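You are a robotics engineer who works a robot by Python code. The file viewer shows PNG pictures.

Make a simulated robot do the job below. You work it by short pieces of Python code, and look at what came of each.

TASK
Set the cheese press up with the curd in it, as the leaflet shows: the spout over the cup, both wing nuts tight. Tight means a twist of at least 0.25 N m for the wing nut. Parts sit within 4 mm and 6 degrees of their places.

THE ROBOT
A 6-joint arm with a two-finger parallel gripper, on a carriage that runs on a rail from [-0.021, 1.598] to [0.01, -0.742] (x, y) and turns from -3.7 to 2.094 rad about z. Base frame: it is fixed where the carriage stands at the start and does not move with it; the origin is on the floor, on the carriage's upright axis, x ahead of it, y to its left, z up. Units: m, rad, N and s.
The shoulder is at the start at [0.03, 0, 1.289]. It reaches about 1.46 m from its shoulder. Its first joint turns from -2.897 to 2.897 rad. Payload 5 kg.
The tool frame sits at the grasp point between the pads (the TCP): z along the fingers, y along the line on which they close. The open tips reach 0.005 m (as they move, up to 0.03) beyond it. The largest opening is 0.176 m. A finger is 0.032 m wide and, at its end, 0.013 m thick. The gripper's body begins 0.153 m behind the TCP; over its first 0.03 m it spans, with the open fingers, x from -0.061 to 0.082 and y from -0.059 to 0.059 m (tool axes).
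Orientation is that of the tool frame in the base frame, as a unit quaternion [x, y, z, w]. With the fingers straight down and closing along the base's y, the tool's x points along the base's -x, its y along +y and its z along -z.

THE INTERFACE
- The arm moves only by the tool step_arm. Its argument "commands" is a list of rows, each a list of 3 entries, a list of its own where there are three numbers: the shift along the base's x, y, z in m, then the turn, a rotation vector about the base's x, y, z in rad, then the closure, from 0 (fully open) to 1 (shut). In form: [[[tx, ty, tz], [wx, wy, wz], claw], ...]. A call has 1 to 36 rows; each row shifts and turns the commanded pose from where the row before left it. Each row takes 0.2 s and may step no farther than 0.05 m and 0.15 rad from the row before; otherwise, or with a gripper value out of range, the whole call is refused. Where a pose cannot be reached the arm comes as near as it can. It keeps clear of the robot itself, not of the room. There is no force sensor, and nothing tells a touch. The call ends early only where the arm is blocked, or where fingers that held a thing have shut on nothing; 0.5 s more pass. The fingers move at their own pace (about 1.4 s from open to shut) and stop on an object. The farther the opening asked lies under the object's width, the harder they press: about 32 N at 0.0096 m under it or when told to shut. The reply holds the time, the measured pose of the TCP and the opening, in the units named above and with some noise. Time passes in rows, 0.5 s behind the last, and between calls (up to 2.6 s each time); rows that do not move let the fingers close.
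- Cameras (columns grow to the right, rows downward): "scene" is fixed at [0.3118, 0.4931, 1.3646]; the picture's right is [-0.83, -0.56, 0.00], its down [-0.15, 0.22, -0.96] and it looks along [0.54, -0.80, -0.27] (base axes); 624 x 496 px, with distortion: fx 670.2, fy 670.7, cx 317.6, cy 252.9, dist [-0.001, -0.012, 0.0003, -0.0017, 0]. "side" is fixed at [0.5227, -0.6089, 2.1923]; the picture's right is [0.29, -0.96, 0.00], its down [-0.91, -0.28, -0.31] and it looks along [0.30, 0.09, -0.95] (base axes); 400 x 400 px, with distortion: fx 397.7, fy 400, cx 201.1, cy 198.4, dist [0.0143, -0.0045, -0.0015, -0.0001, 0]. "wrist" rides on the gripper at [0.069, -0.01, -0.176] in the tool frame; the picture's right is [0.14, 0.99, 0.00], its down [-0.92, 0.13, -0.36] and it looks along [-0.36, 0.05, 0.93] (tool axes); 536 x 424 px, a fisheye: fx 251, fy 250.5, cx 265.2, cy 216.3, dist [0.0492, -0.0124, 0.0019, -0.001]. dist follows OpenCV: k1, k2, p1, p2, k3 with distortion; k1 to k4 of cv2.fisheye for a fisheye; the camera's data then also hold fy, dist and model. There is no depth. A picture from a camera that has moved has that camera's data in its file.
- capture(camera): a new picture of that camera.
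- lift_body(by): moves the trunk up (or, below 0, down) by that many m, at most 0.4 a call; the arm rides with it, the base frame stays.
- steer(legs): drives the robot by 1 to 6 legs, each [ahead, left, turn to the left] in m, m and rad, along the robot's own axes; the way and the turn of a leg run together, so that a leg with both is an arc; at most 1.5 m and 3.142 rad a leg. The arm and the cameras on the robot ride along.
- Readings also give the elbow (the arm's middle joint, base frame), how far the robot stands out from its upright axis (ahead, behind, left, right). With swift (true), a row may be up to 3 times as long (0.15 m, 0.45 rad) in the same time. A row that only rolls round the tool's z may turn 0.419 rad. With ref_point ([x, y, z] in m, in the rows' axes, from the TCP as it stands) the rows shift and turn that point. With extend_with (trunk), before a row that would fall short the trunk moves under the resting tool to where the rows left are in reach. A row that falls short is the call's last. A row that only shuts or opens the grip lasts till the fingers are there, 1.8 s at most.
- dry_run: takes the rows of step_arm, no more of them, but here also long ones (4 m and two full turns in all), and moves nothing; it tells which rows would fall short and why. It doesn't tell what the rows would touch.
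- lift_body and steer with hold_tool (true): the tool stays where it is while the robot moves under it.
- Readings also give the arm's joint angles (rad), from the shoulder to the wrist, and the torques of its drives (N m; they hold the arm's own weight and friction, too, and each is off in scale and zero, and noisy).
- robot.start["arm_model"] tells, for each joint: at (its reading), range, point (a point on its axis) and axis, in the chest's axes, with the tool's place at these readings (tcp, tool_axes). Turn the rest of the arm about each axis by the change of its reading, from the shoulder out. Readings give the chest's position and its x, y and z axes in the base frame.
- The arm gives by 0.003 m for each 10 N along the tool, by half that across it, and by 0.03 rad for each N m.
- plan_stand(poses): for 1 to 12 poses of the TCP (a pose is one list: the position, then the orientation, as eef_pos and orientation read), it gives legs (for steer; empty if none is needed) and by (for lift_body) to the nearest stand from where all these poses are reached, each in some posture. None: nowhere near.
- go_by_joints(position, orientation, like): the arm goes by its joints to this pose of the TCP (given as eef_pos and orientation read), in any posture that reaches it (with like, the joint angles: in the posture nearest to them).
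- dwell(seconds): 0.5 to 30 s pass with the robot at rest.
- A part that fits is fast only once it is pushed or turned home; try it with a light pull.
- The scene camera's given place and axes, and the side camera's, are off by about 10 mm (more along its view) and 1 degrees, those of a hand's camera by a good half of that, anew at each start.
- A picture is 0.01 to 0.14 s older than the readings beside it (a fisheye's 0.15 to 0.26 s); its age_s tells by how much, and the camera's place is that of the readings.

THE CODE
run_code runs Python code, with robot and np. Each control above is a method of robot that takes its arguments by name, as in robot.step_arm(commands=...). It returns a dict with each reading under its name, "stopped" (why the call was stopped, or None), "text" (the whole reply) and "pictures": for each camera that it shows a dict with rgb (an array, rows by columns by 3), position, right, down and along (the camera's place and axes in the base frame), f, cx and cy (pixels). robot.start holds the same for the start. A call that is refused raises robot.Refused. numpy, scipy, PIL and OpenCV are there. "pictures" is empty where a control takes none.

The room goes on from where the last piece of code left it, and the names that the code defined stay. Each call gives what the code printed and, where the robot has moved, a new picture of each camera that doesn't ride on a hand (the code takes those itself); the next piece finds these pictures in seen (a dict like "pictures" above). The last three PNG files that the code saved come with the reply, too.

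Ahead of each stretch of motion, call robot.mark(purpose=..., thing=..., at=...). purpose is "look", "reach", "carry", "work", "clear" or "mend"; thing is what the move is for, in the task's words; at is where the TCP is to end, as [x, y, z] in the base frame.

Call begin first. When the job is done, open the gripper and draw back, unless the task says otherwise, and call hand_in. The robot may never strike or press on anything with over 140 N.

Request:
begin()

```text
The code runs in /workdir/runs/start0.
clock: 0.0
eef_pos: [0.1972, -0.6326, 1.2314]
orientation: [0.0, 1.0, 0.0, 0.001]
grip_width: 0.1761
joint angles: [1.312, 0.398, 0.0, 1.969, 0.0, 0.775, -1.312]
joint torques: [-1.69, -48.49, 1.41, -15.48, -0.03, 0.04, -0.04]
elbow: [0.1039, -0.2869, 1.8706]
trunk travel left (down, up): [-0.256, 0.094]
robot x, y, heading: [-0.0008, 0.001, 0.0]
stands out: [0.258, 0.247, 1.829, 0.974]
chest position: [-0.0009, 0.0008, 1.2888]
chest axes: [[1.0, 0.0, 0.0], [0.0, 1.0, 0.0], [0.0, 0.0, 1.0]]
at 0 s; pictures: scene, side
```

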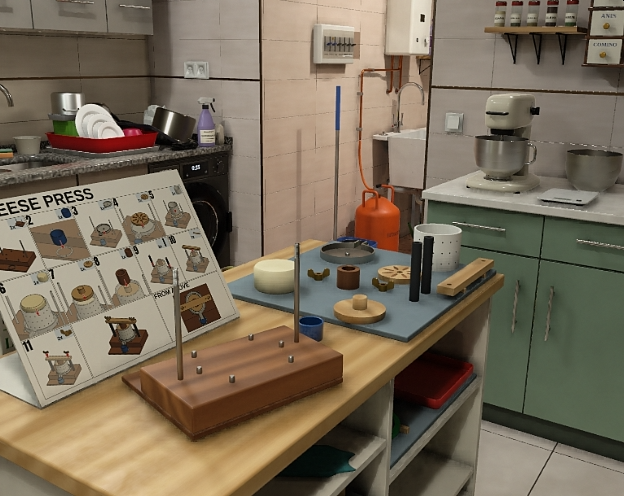

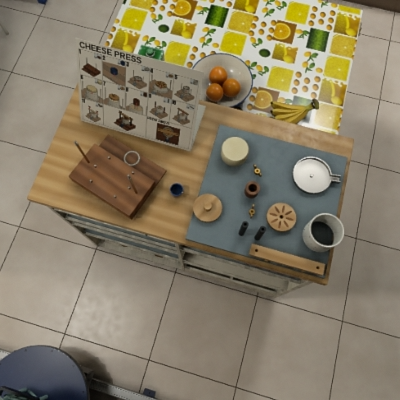

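```python
import cv2, json
from PIL import Image
print(robot.start.keys())
for k,v in robot.start.items():
    if k not in ('pictures','text'): print(k,v)
P=robot.start['pictures']
for k,v in P.items(): print(k,{a:(b if a!='rgb' else b.shape) for a,b in v.items()})
def crop(img,box,s,name):
    im=Image.fromarray(img).crop(box); im=im.resize((int(im.width*s),int(im.height*s)),Image.LANCZOS); im.save(name)
crop(P['scene']['rgb'],(0,160,260,420),4.5,'a.png')
crop(P['scene']['rgb'],(210,200,520,360),4.5,'b.png')
crop(P['side']['rgb'],(20,30,370,300),4,'c.png')
```

```text
dict_keys(['stopped', 'text', 'clock', 'eef_pos', 'orientation', 'grip_width', 'joint angles', 'joint torques', 'elbow', 'trunk travel left (down, up)', 'robot x, y, heading', 'stands out', 'chest position', 'chest axes', 'pictures', 'arm_model'])
stopped None
clock 0.0
eef_pos [0.1972, -0.6326, 1.2314]
orientation [0.0, 1.0, 0.0, 0.001]
grip_width 0.1761
joint angles [1.312, 0.398, 0.0, 1.969, 0.0, 0.775, -1.312]
joint torques [-1.69, -48.49, 1.41, -15.48, -0.03, 0.04, -0.04]
elbow [0.1039, -0.2869, 1.8706]
trunk travel left (down, up) [-0.256, 0.094]
robot x, y, heading [-0.0008, 0.001, 0.0]
stands out [0.258, 0.247, 1.829, 0.974]
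chest position [-0.0009, 0.0008, 1.2888]
chest axes [[1.0, 0.0, 0.0], [0.0, 1.0, 0.0], [0.0, 0.0, 1.0]]
arm_model {'at': [1.31284, 0.39811, 0.0, 1.96821, 0.00035, 0.7751, -1.31319], 'range': [[-2.86234, 2.86234], [-1.46608, 2.05949], [0.0, 0.0], [0.03491, 2.56563], [-2.86234, 2.86234], [-2.00713, 2.00713], [-3.00197, 3.00197]], 'point': [[0.03, 0.0, -0.178], [0.03, 0.0, 0.0], [0.0493, -0.073, 0.1796], [0.1048, -0.2836, 0.5814], [0.1399, -0.4165, 0.5054], [0.197, -0.633, 0.2769], [0.197, -0.633, 0.2069]], 'axis': [[0.0, 0.0, -1.0], [0.9669, 0.2551, 0.0], [0.0, 0.0, 0.0], [0.9669, 0.2551, 0.0], [0.1786, -0.6768, -0.7142], [0.967, 0.2549, 0.0002], [0.0002, -0.0002, -1.0]], 'slides': [False, False, False, False, False, False, False], 'tcp': [0.1971, -0.6331, -0.0561], 'tool_axes': [[-1.0, -0.0001, -0.0002], [-0.0001, 1.0, -0.0002], [0.0002, -0.0002, -1.0]]}
scene {'position': array([0.3118, 0.4931, 1.3646]), 'right': array([-0.8311, -0.5561,  0.    ]), 'down': array([-0.1483,  0.2216, -0.9638]), 'along': array([ 0.536 , -0.801 , -0.2666]), 'f': 670.2, 'cx': 317.6, 'cy': 252.9, 'fy': 670.7, 'dist': array([-0.001 , -0.012 ,  0.0003, -0.0017,  0.    ]), 'model': 'radial', 'age_s': 0.117, 'rgb': (496, 624, 3)}
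wrist {'position': array([ 0.1279, -0.6434,  1.4099]), 'right': array([-1.383e-01,  9.904e-01, -1.000e-04]), 'down': array([0.9232, 0.129 , 0.3622]), 'along': array([ 0.3587,  0.05  , -0.9321]), 'f': 251.0, 'cx': 265.2, 'cy': 216.3, 'fy': 250.5, 'dist': array([ 0.0492, -0.0124,  0.0019, -0.001 ]), 'model': 'fisheye', 'age_s': 0.184, 'rgb': (424, 536, 3)}
side {'position': array([ 0.5227, -0.6089,  2.1923]), 'right': array([ 0.2929, -0.9561,  0.    ]), 'down': array([-0.9091, -0.2785, -0.3098]), 'along': array([ 0.2963,  0.0908, -0.9508]), 'f': 397.7, 'cx': 201.1, 'cy': 198.4, 'fy': 400.0, 'dist': array([ 0.0143, -0.0045, -0.0015, -0.0001,  0.    ]), 'model': 'radial', 'age_s': 0.122, 'rgb': (400, 400, 3)}
at 0 s; pictures: a.png, b.png, c.png
```

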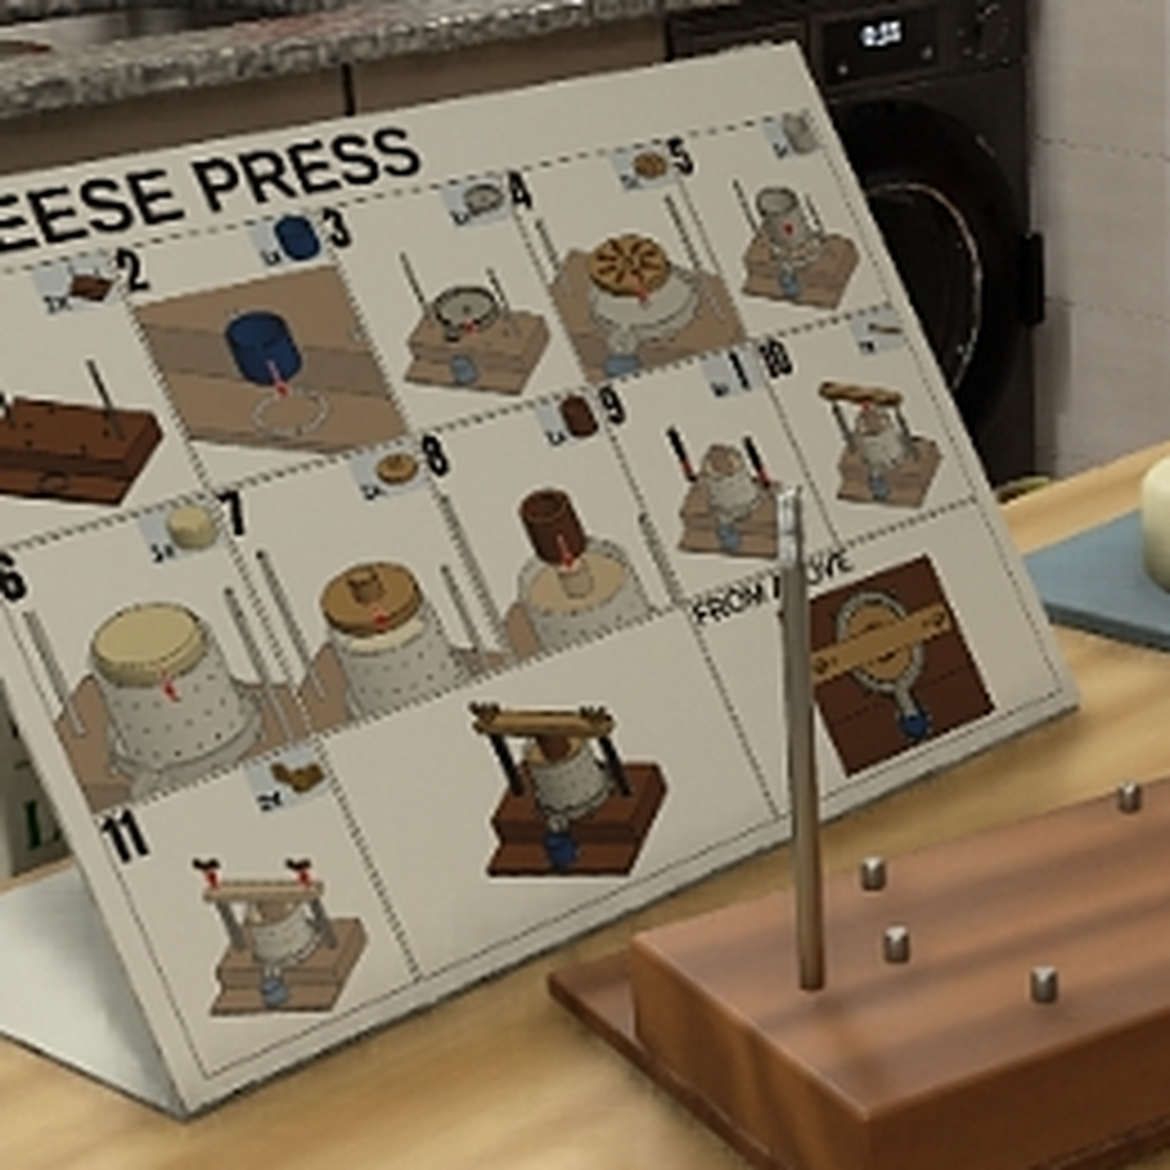

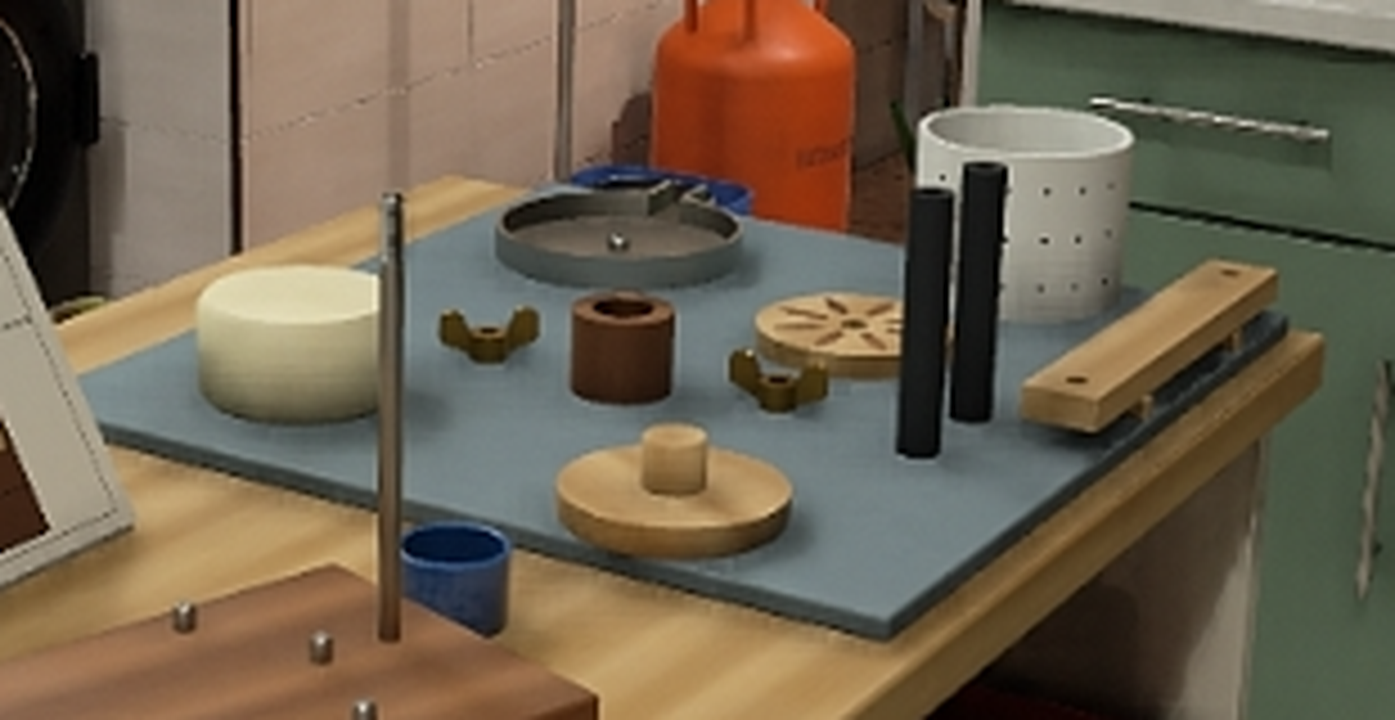

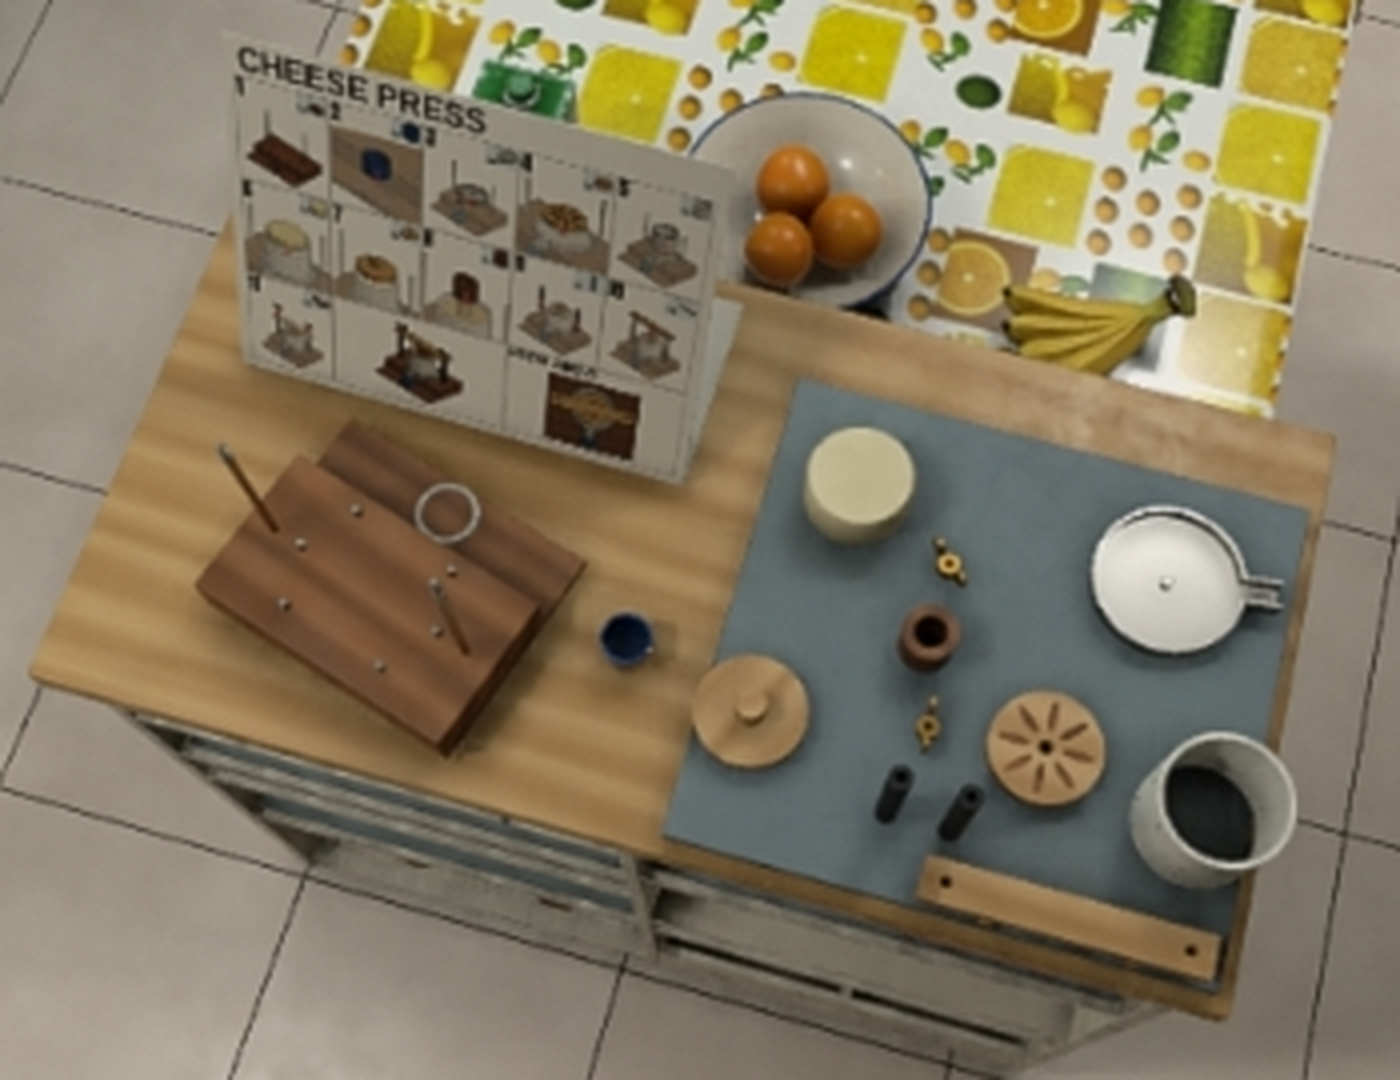

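```python
from scipy.spatial.transform import Rotation as R
from scipy.optimize import least_squares
import time
def cap(cam,n=1):
    ims=[];
    for i in range(n):
        r=robot.capture(camera=cam); p=r['pictures'][cam]; ims.append(p['rgb'].astype(np.float32))
    p=dict(p); p['rgb']=np.clip(np.mean(ims,0)+.5,0,255).astype(np.uint8); p['r']={k:v for k,v in r.items() if k not in('pictures','text')}
    return p
t=time.time()
S0=cap('scene',8); D0=cap('side',8); W0=cap('wrist',4)
print(time.time()-t, W0['r'])
Image.fromarray(W0['rgb']).resize((1072,848),Image.LANCZOS).save('a.png')
crop(S0['rgb'],(0,160,260,420),5,'b.png')
crop(S0['rgb'],(100,220,380,450),5,'c.png')
```

```text
13.787900924682617 {'stopped': None, 'taken': ''}
at 0 s; pictures: a.png, b.png, c.png
```

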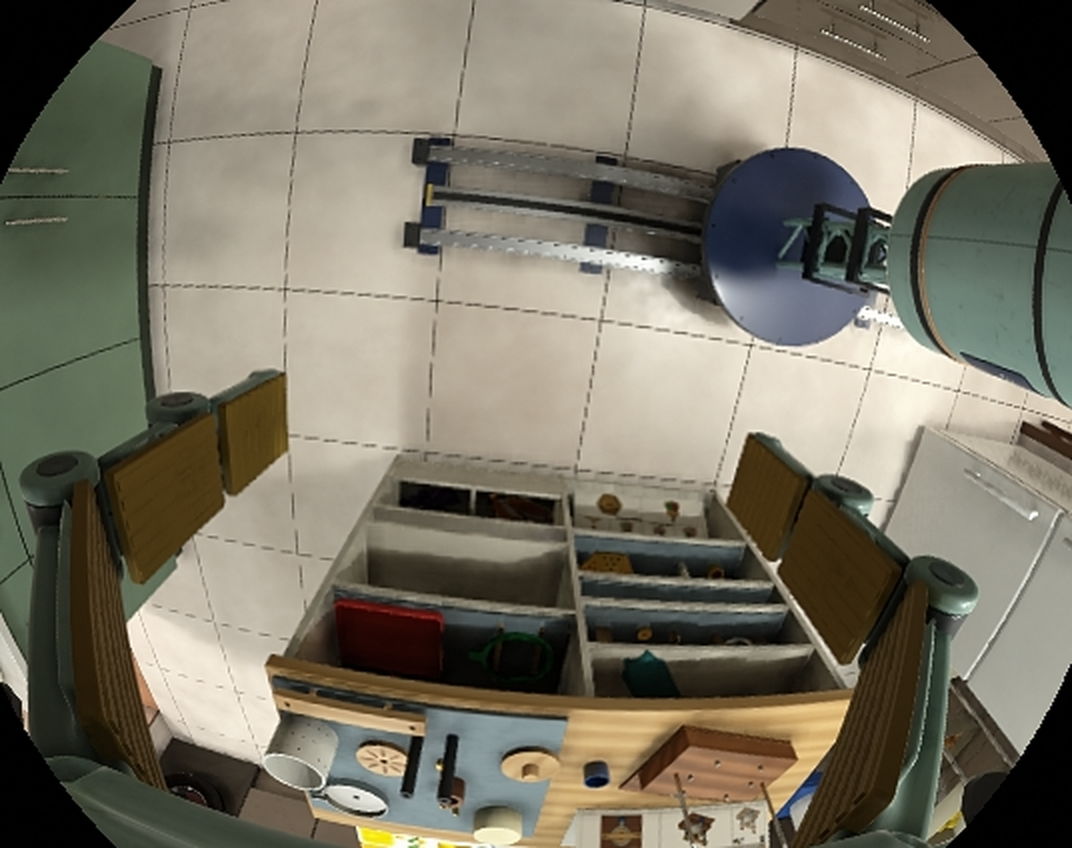

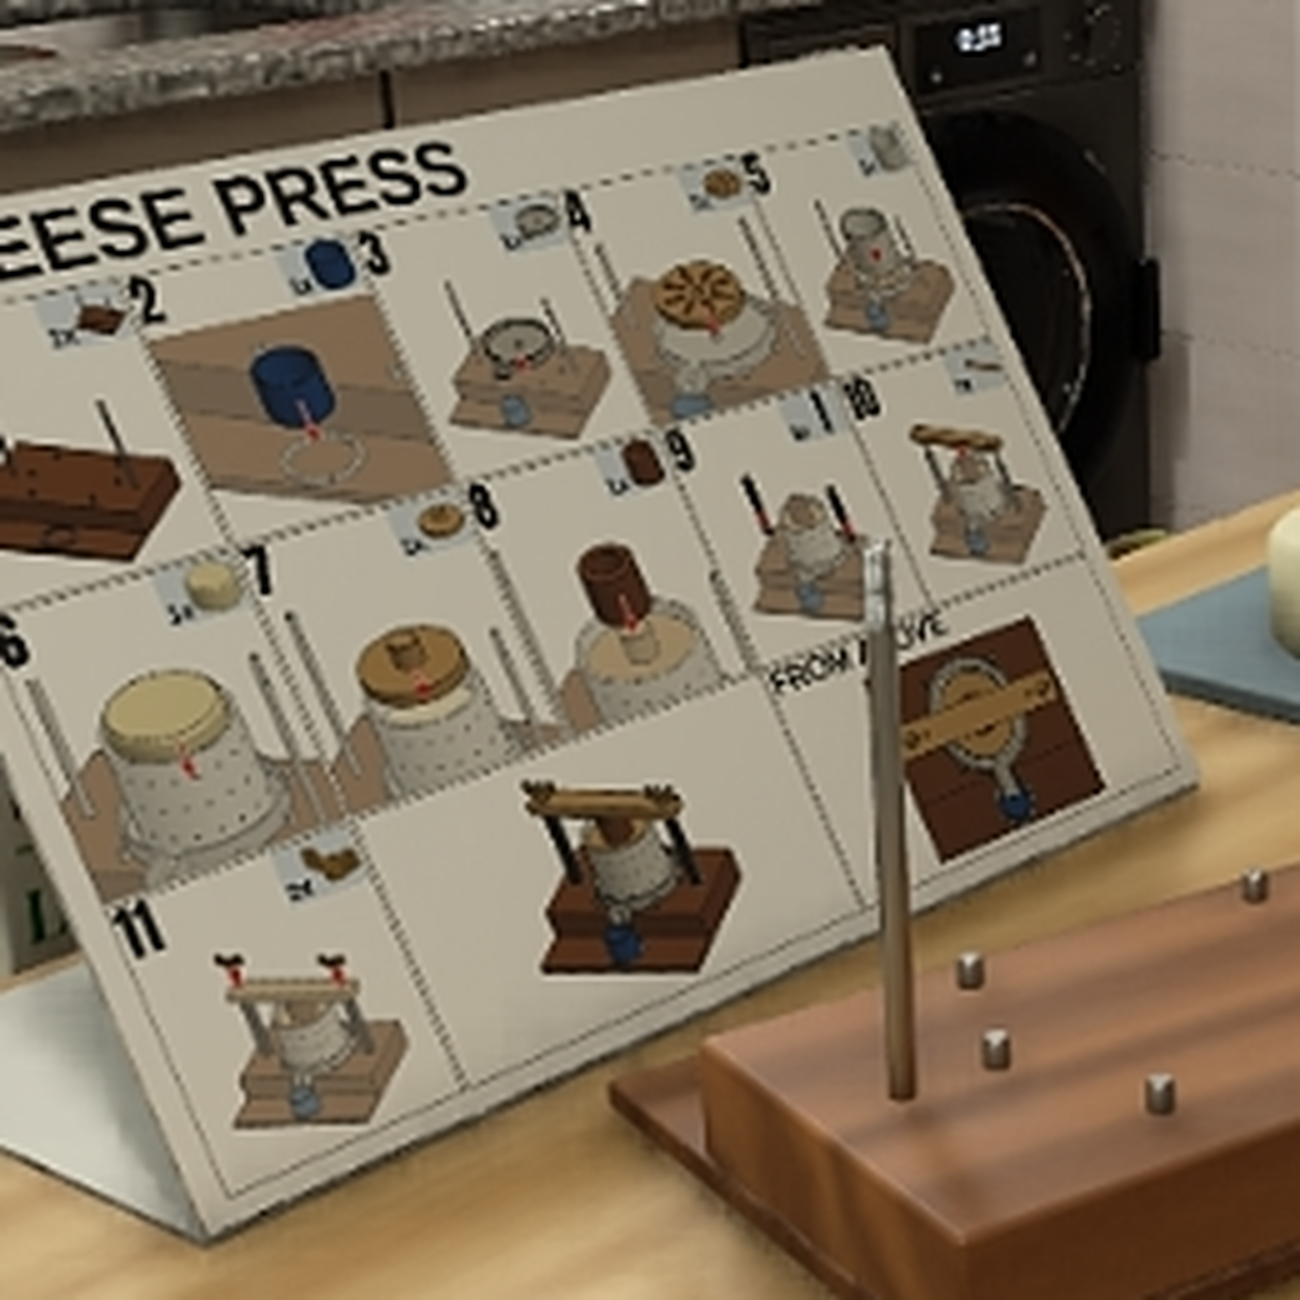

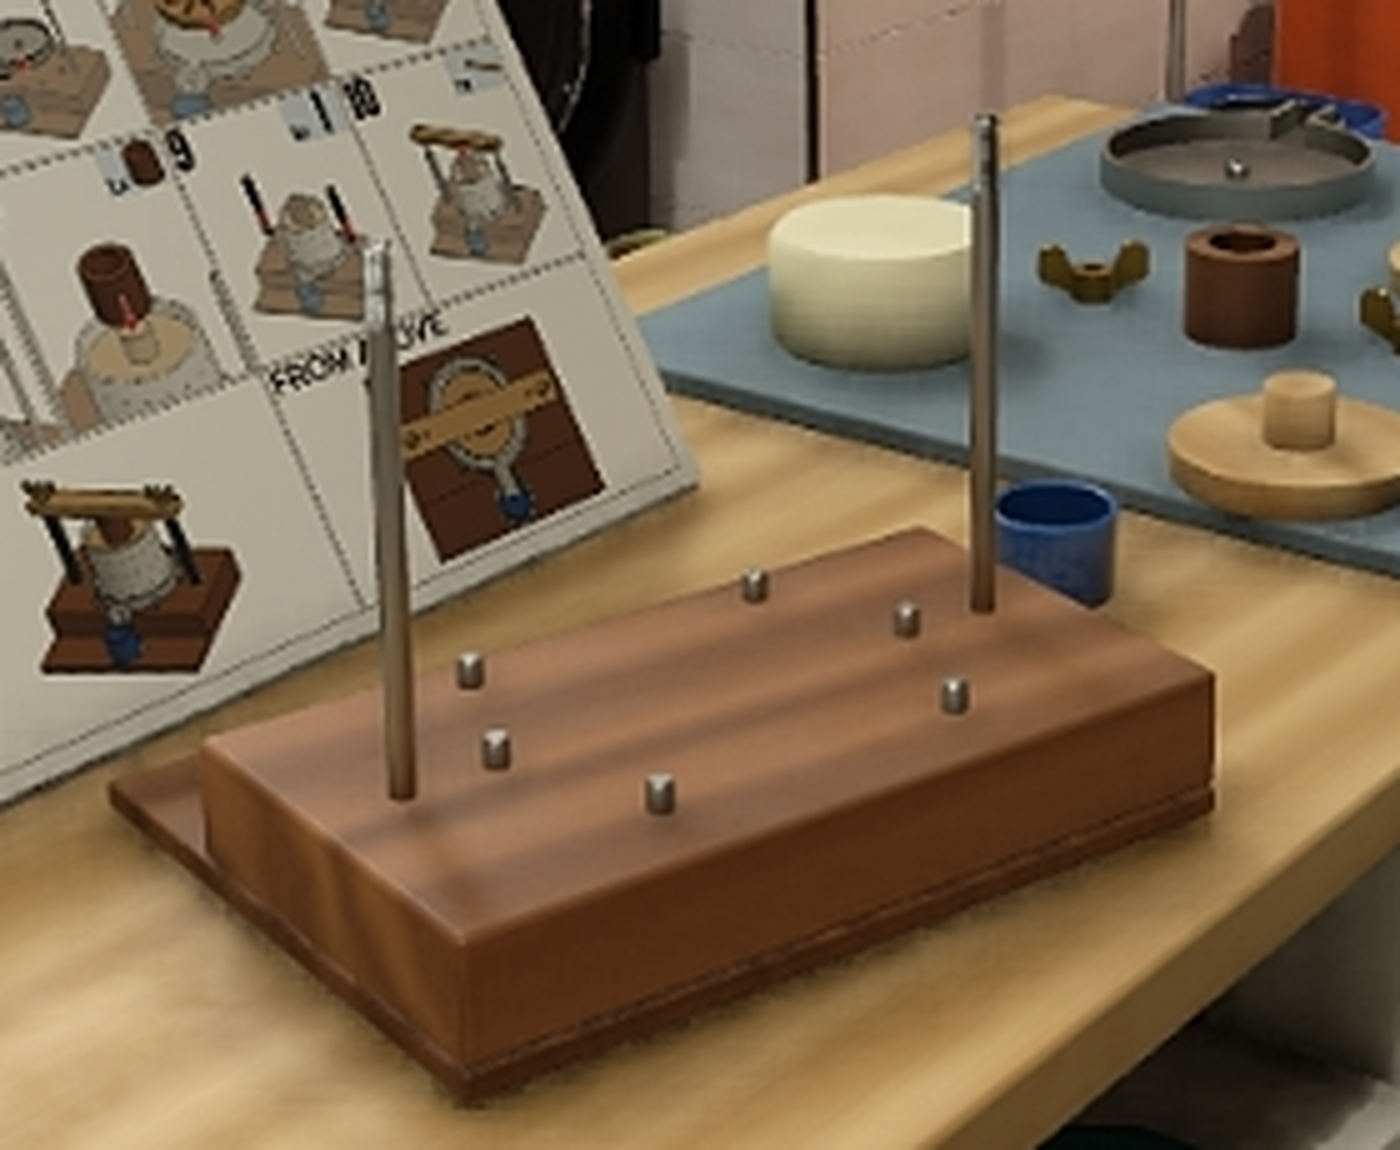

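```python
from PIL import ImageDraw
def zoom(img,box,s,name,pts=None,lines=None,grid=10,gamma=1.0):
    x0,y0,x1,y1=box
    M=np.array([[s,0,-x0*s],[0,s,-y0*s]],float)   # X=(u-x0)*s exactly, u pixel centre
    im=cv2.warpAffine(img,M,(int((x1-x0)*s),int((y1-y0)*s)),flags=cv2.INTER_CUBIC)
    if gamma!=1: im=(255*(im/255.)**gamma).astype(np.uint8)
    im=Image.fromarray(im); d=ImageDraw.Draw(im)
    if grid:
        for u in range(int(np.ceil(x0/grid))*grid,int(x1),grid):
            d.line([((u-x0)*s,0),((u-x0)*s,8)],fill=(255,255,0)); d.text(((u-x0)*s+2,8),str(u),fill=(255,255,0))
        for v in range(int(np.ceil(y0/grid))*grid,int(y1),grid):
            d.line([(0,(v-y0)*s),(8,(v-y0)*s)],fill=(255,255,0)); d.text((10,(v-y0)*s-5),str(v),fill=(255,255,0))
    if pts is not None:
        for p in pts:
            X,Y=(p[0]-x0)*s,(p[1]-y0)*s
            d.line([(X-4,Y),(X+4,Y)],fill=(255,0,255)); d.line([(X,Y-4),(X,Y+4)],fill=(255,0,255))
    if lines is not None:
        for L in lines:
            d.line([((p[0]-x0)*s,(p[1]-y0)*s) for p in L],fill=(0,255,0))
    im.save(name)
zoom(D0['rgb'],(60,120,200,230),10,'a.png')
zoom(D0['rgb'],(180,120,360,290),8,'b.png')
zoom(S0['rgb'],(220,210,510,350),5,'c.png')
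```

```text
at 0 s; pictures: a.png, b.png, c.png
```

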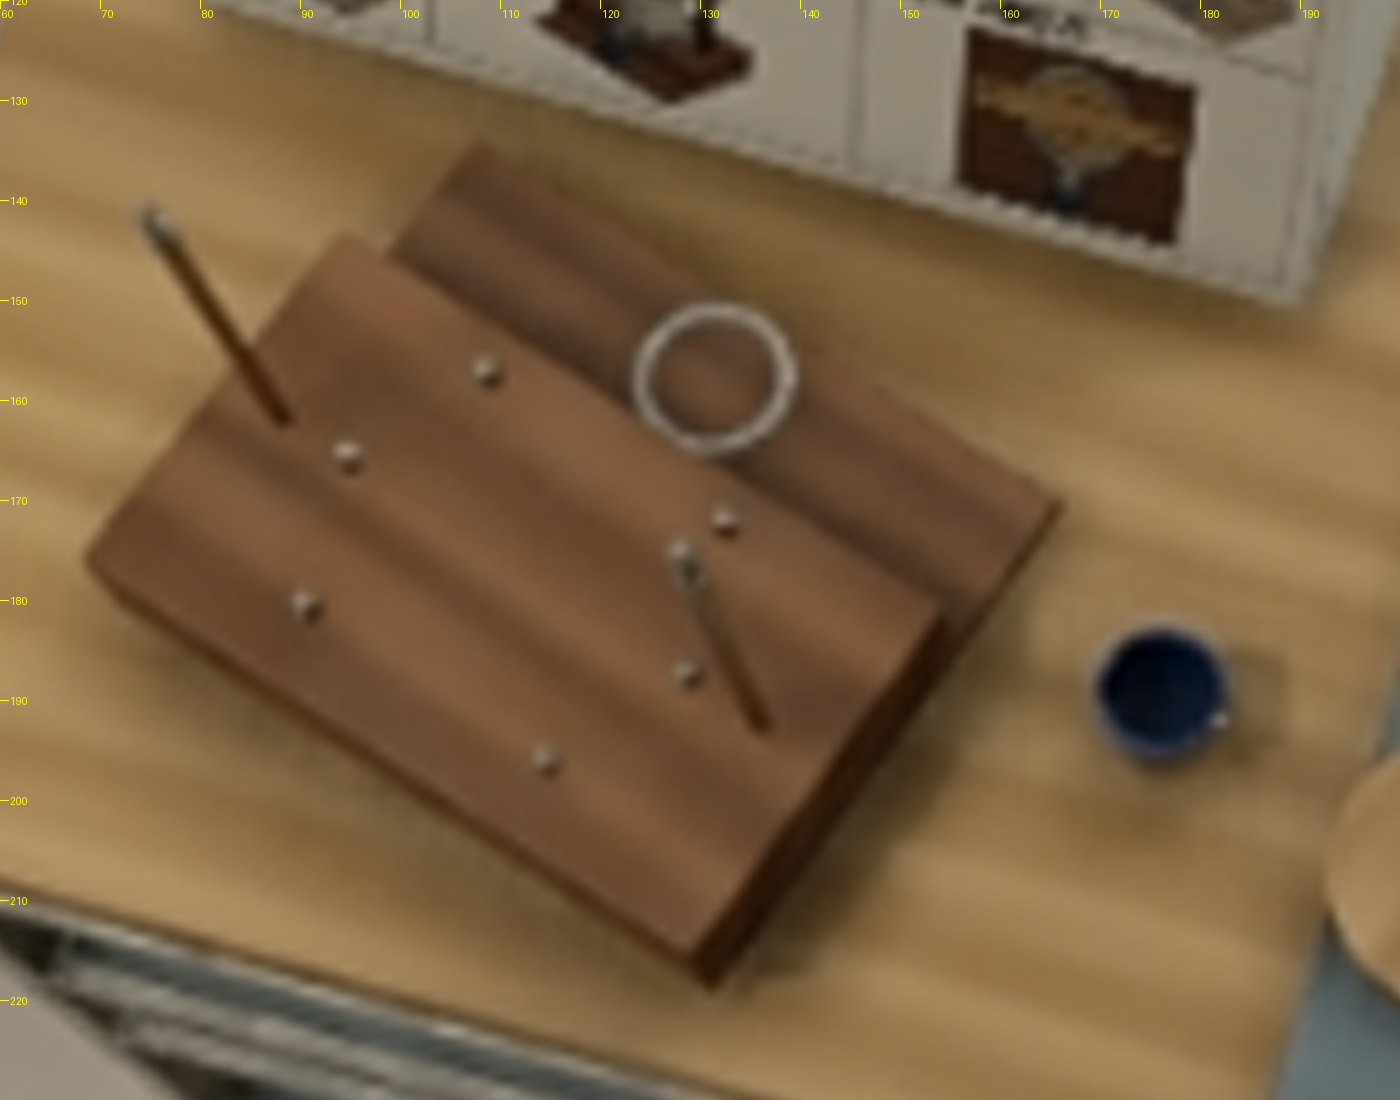

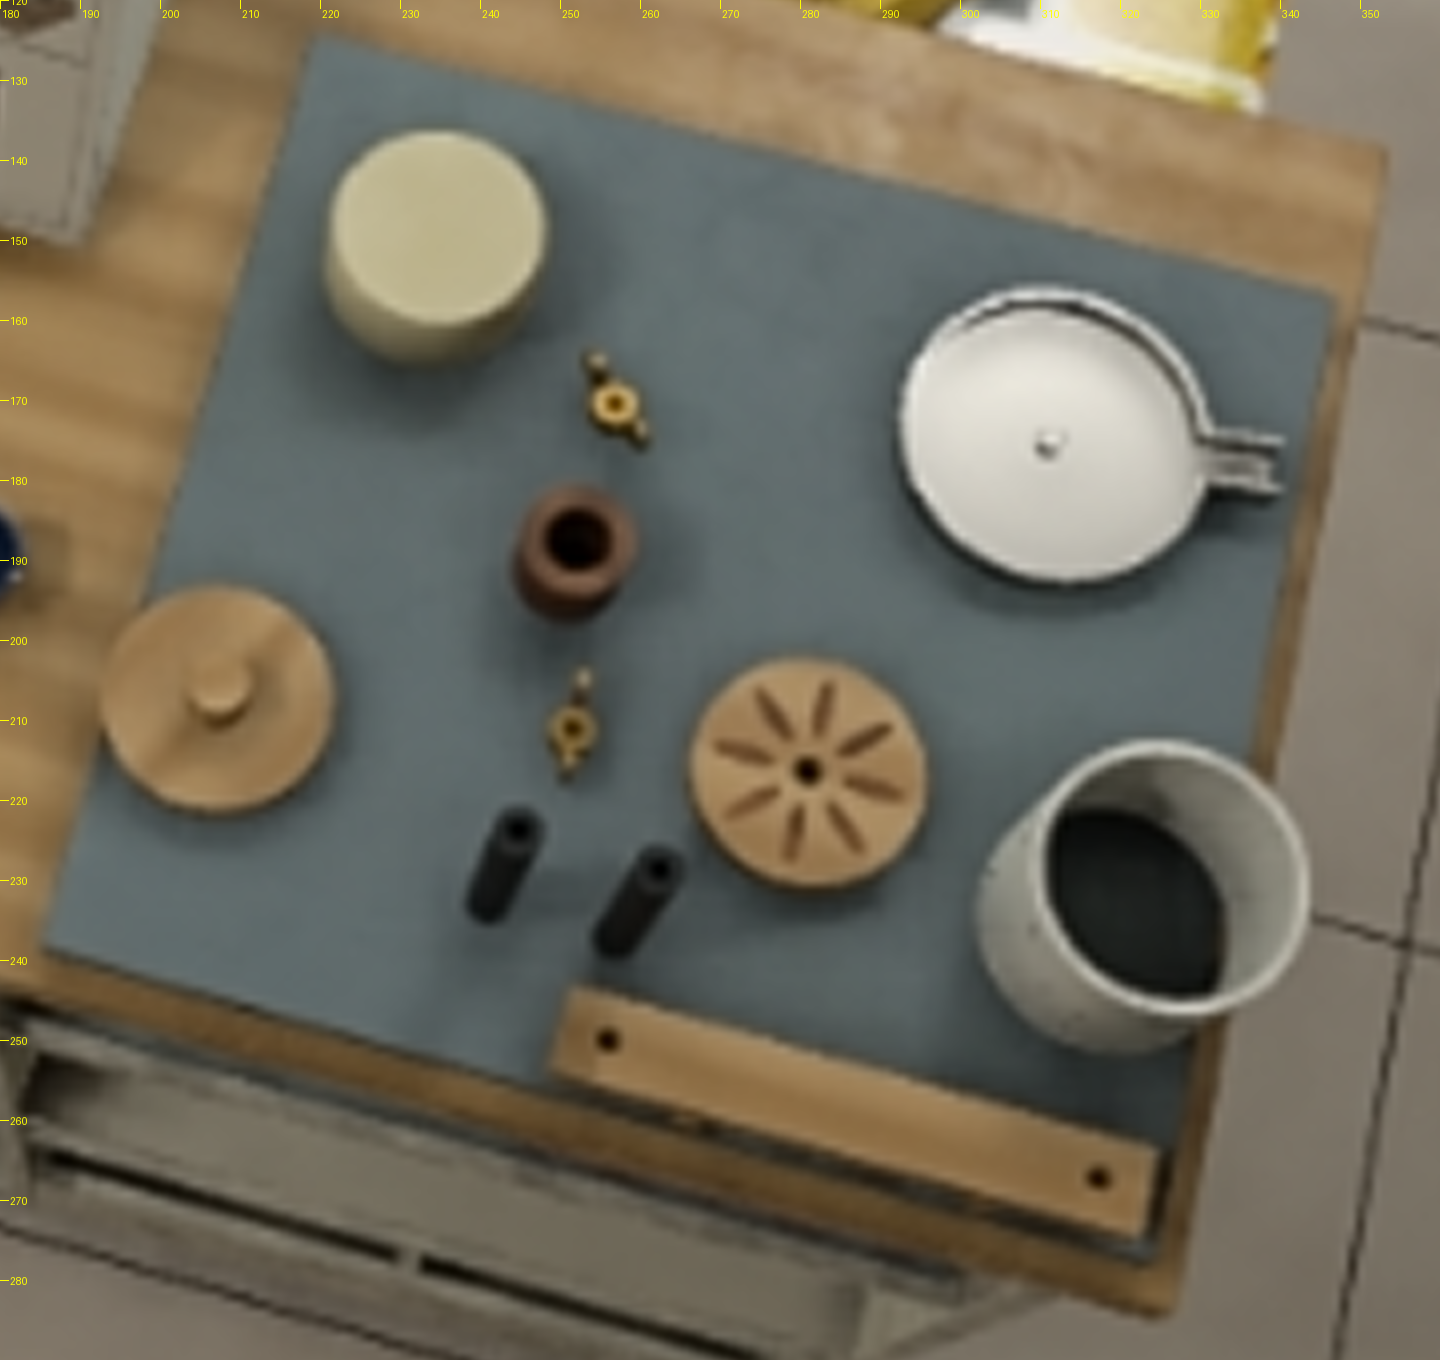

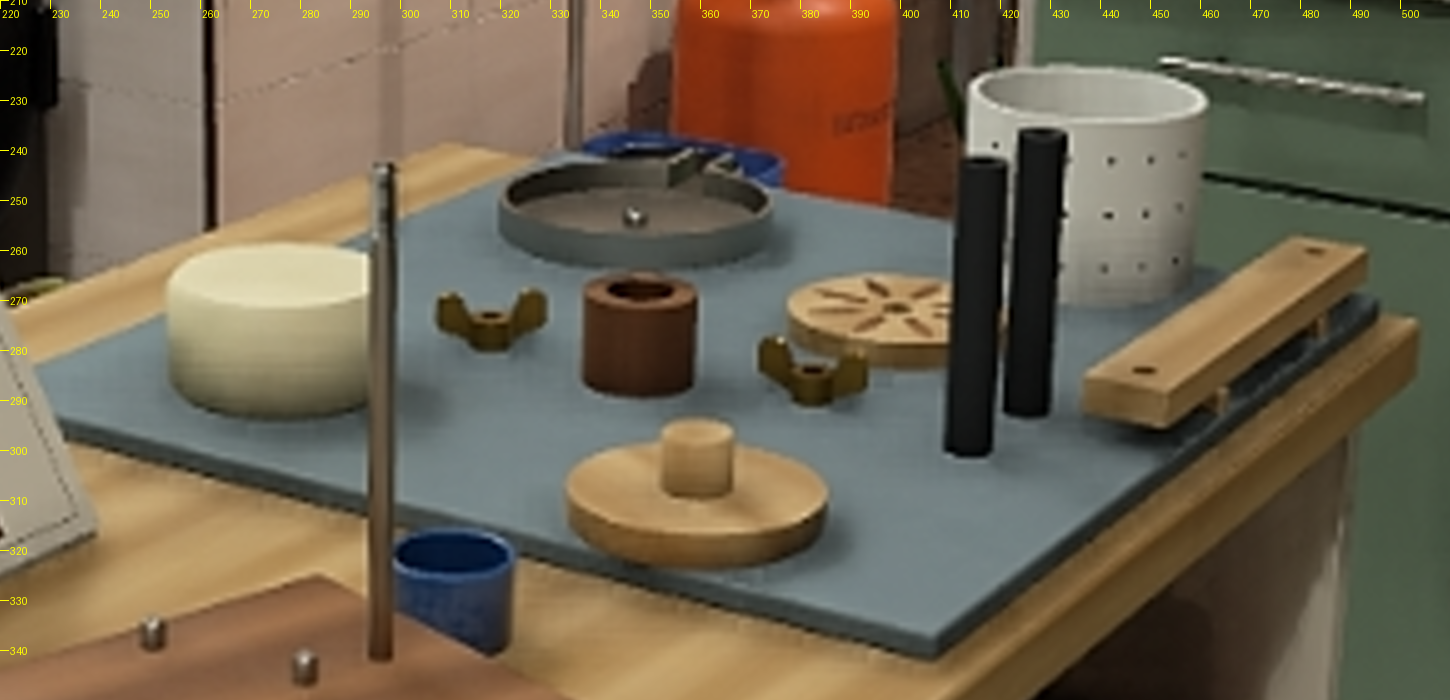

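```python
zoom(S0['rgb'],(110,230,360,450),6,'a.png')
zoom(W0['rgb'],(120,310,280,424),9,'b.png')
zoom(W0['rgb'],(270,310,430,424),9,'c.png')
```

```text
at 0 s; pictures: a.png, b.png, c.png
```

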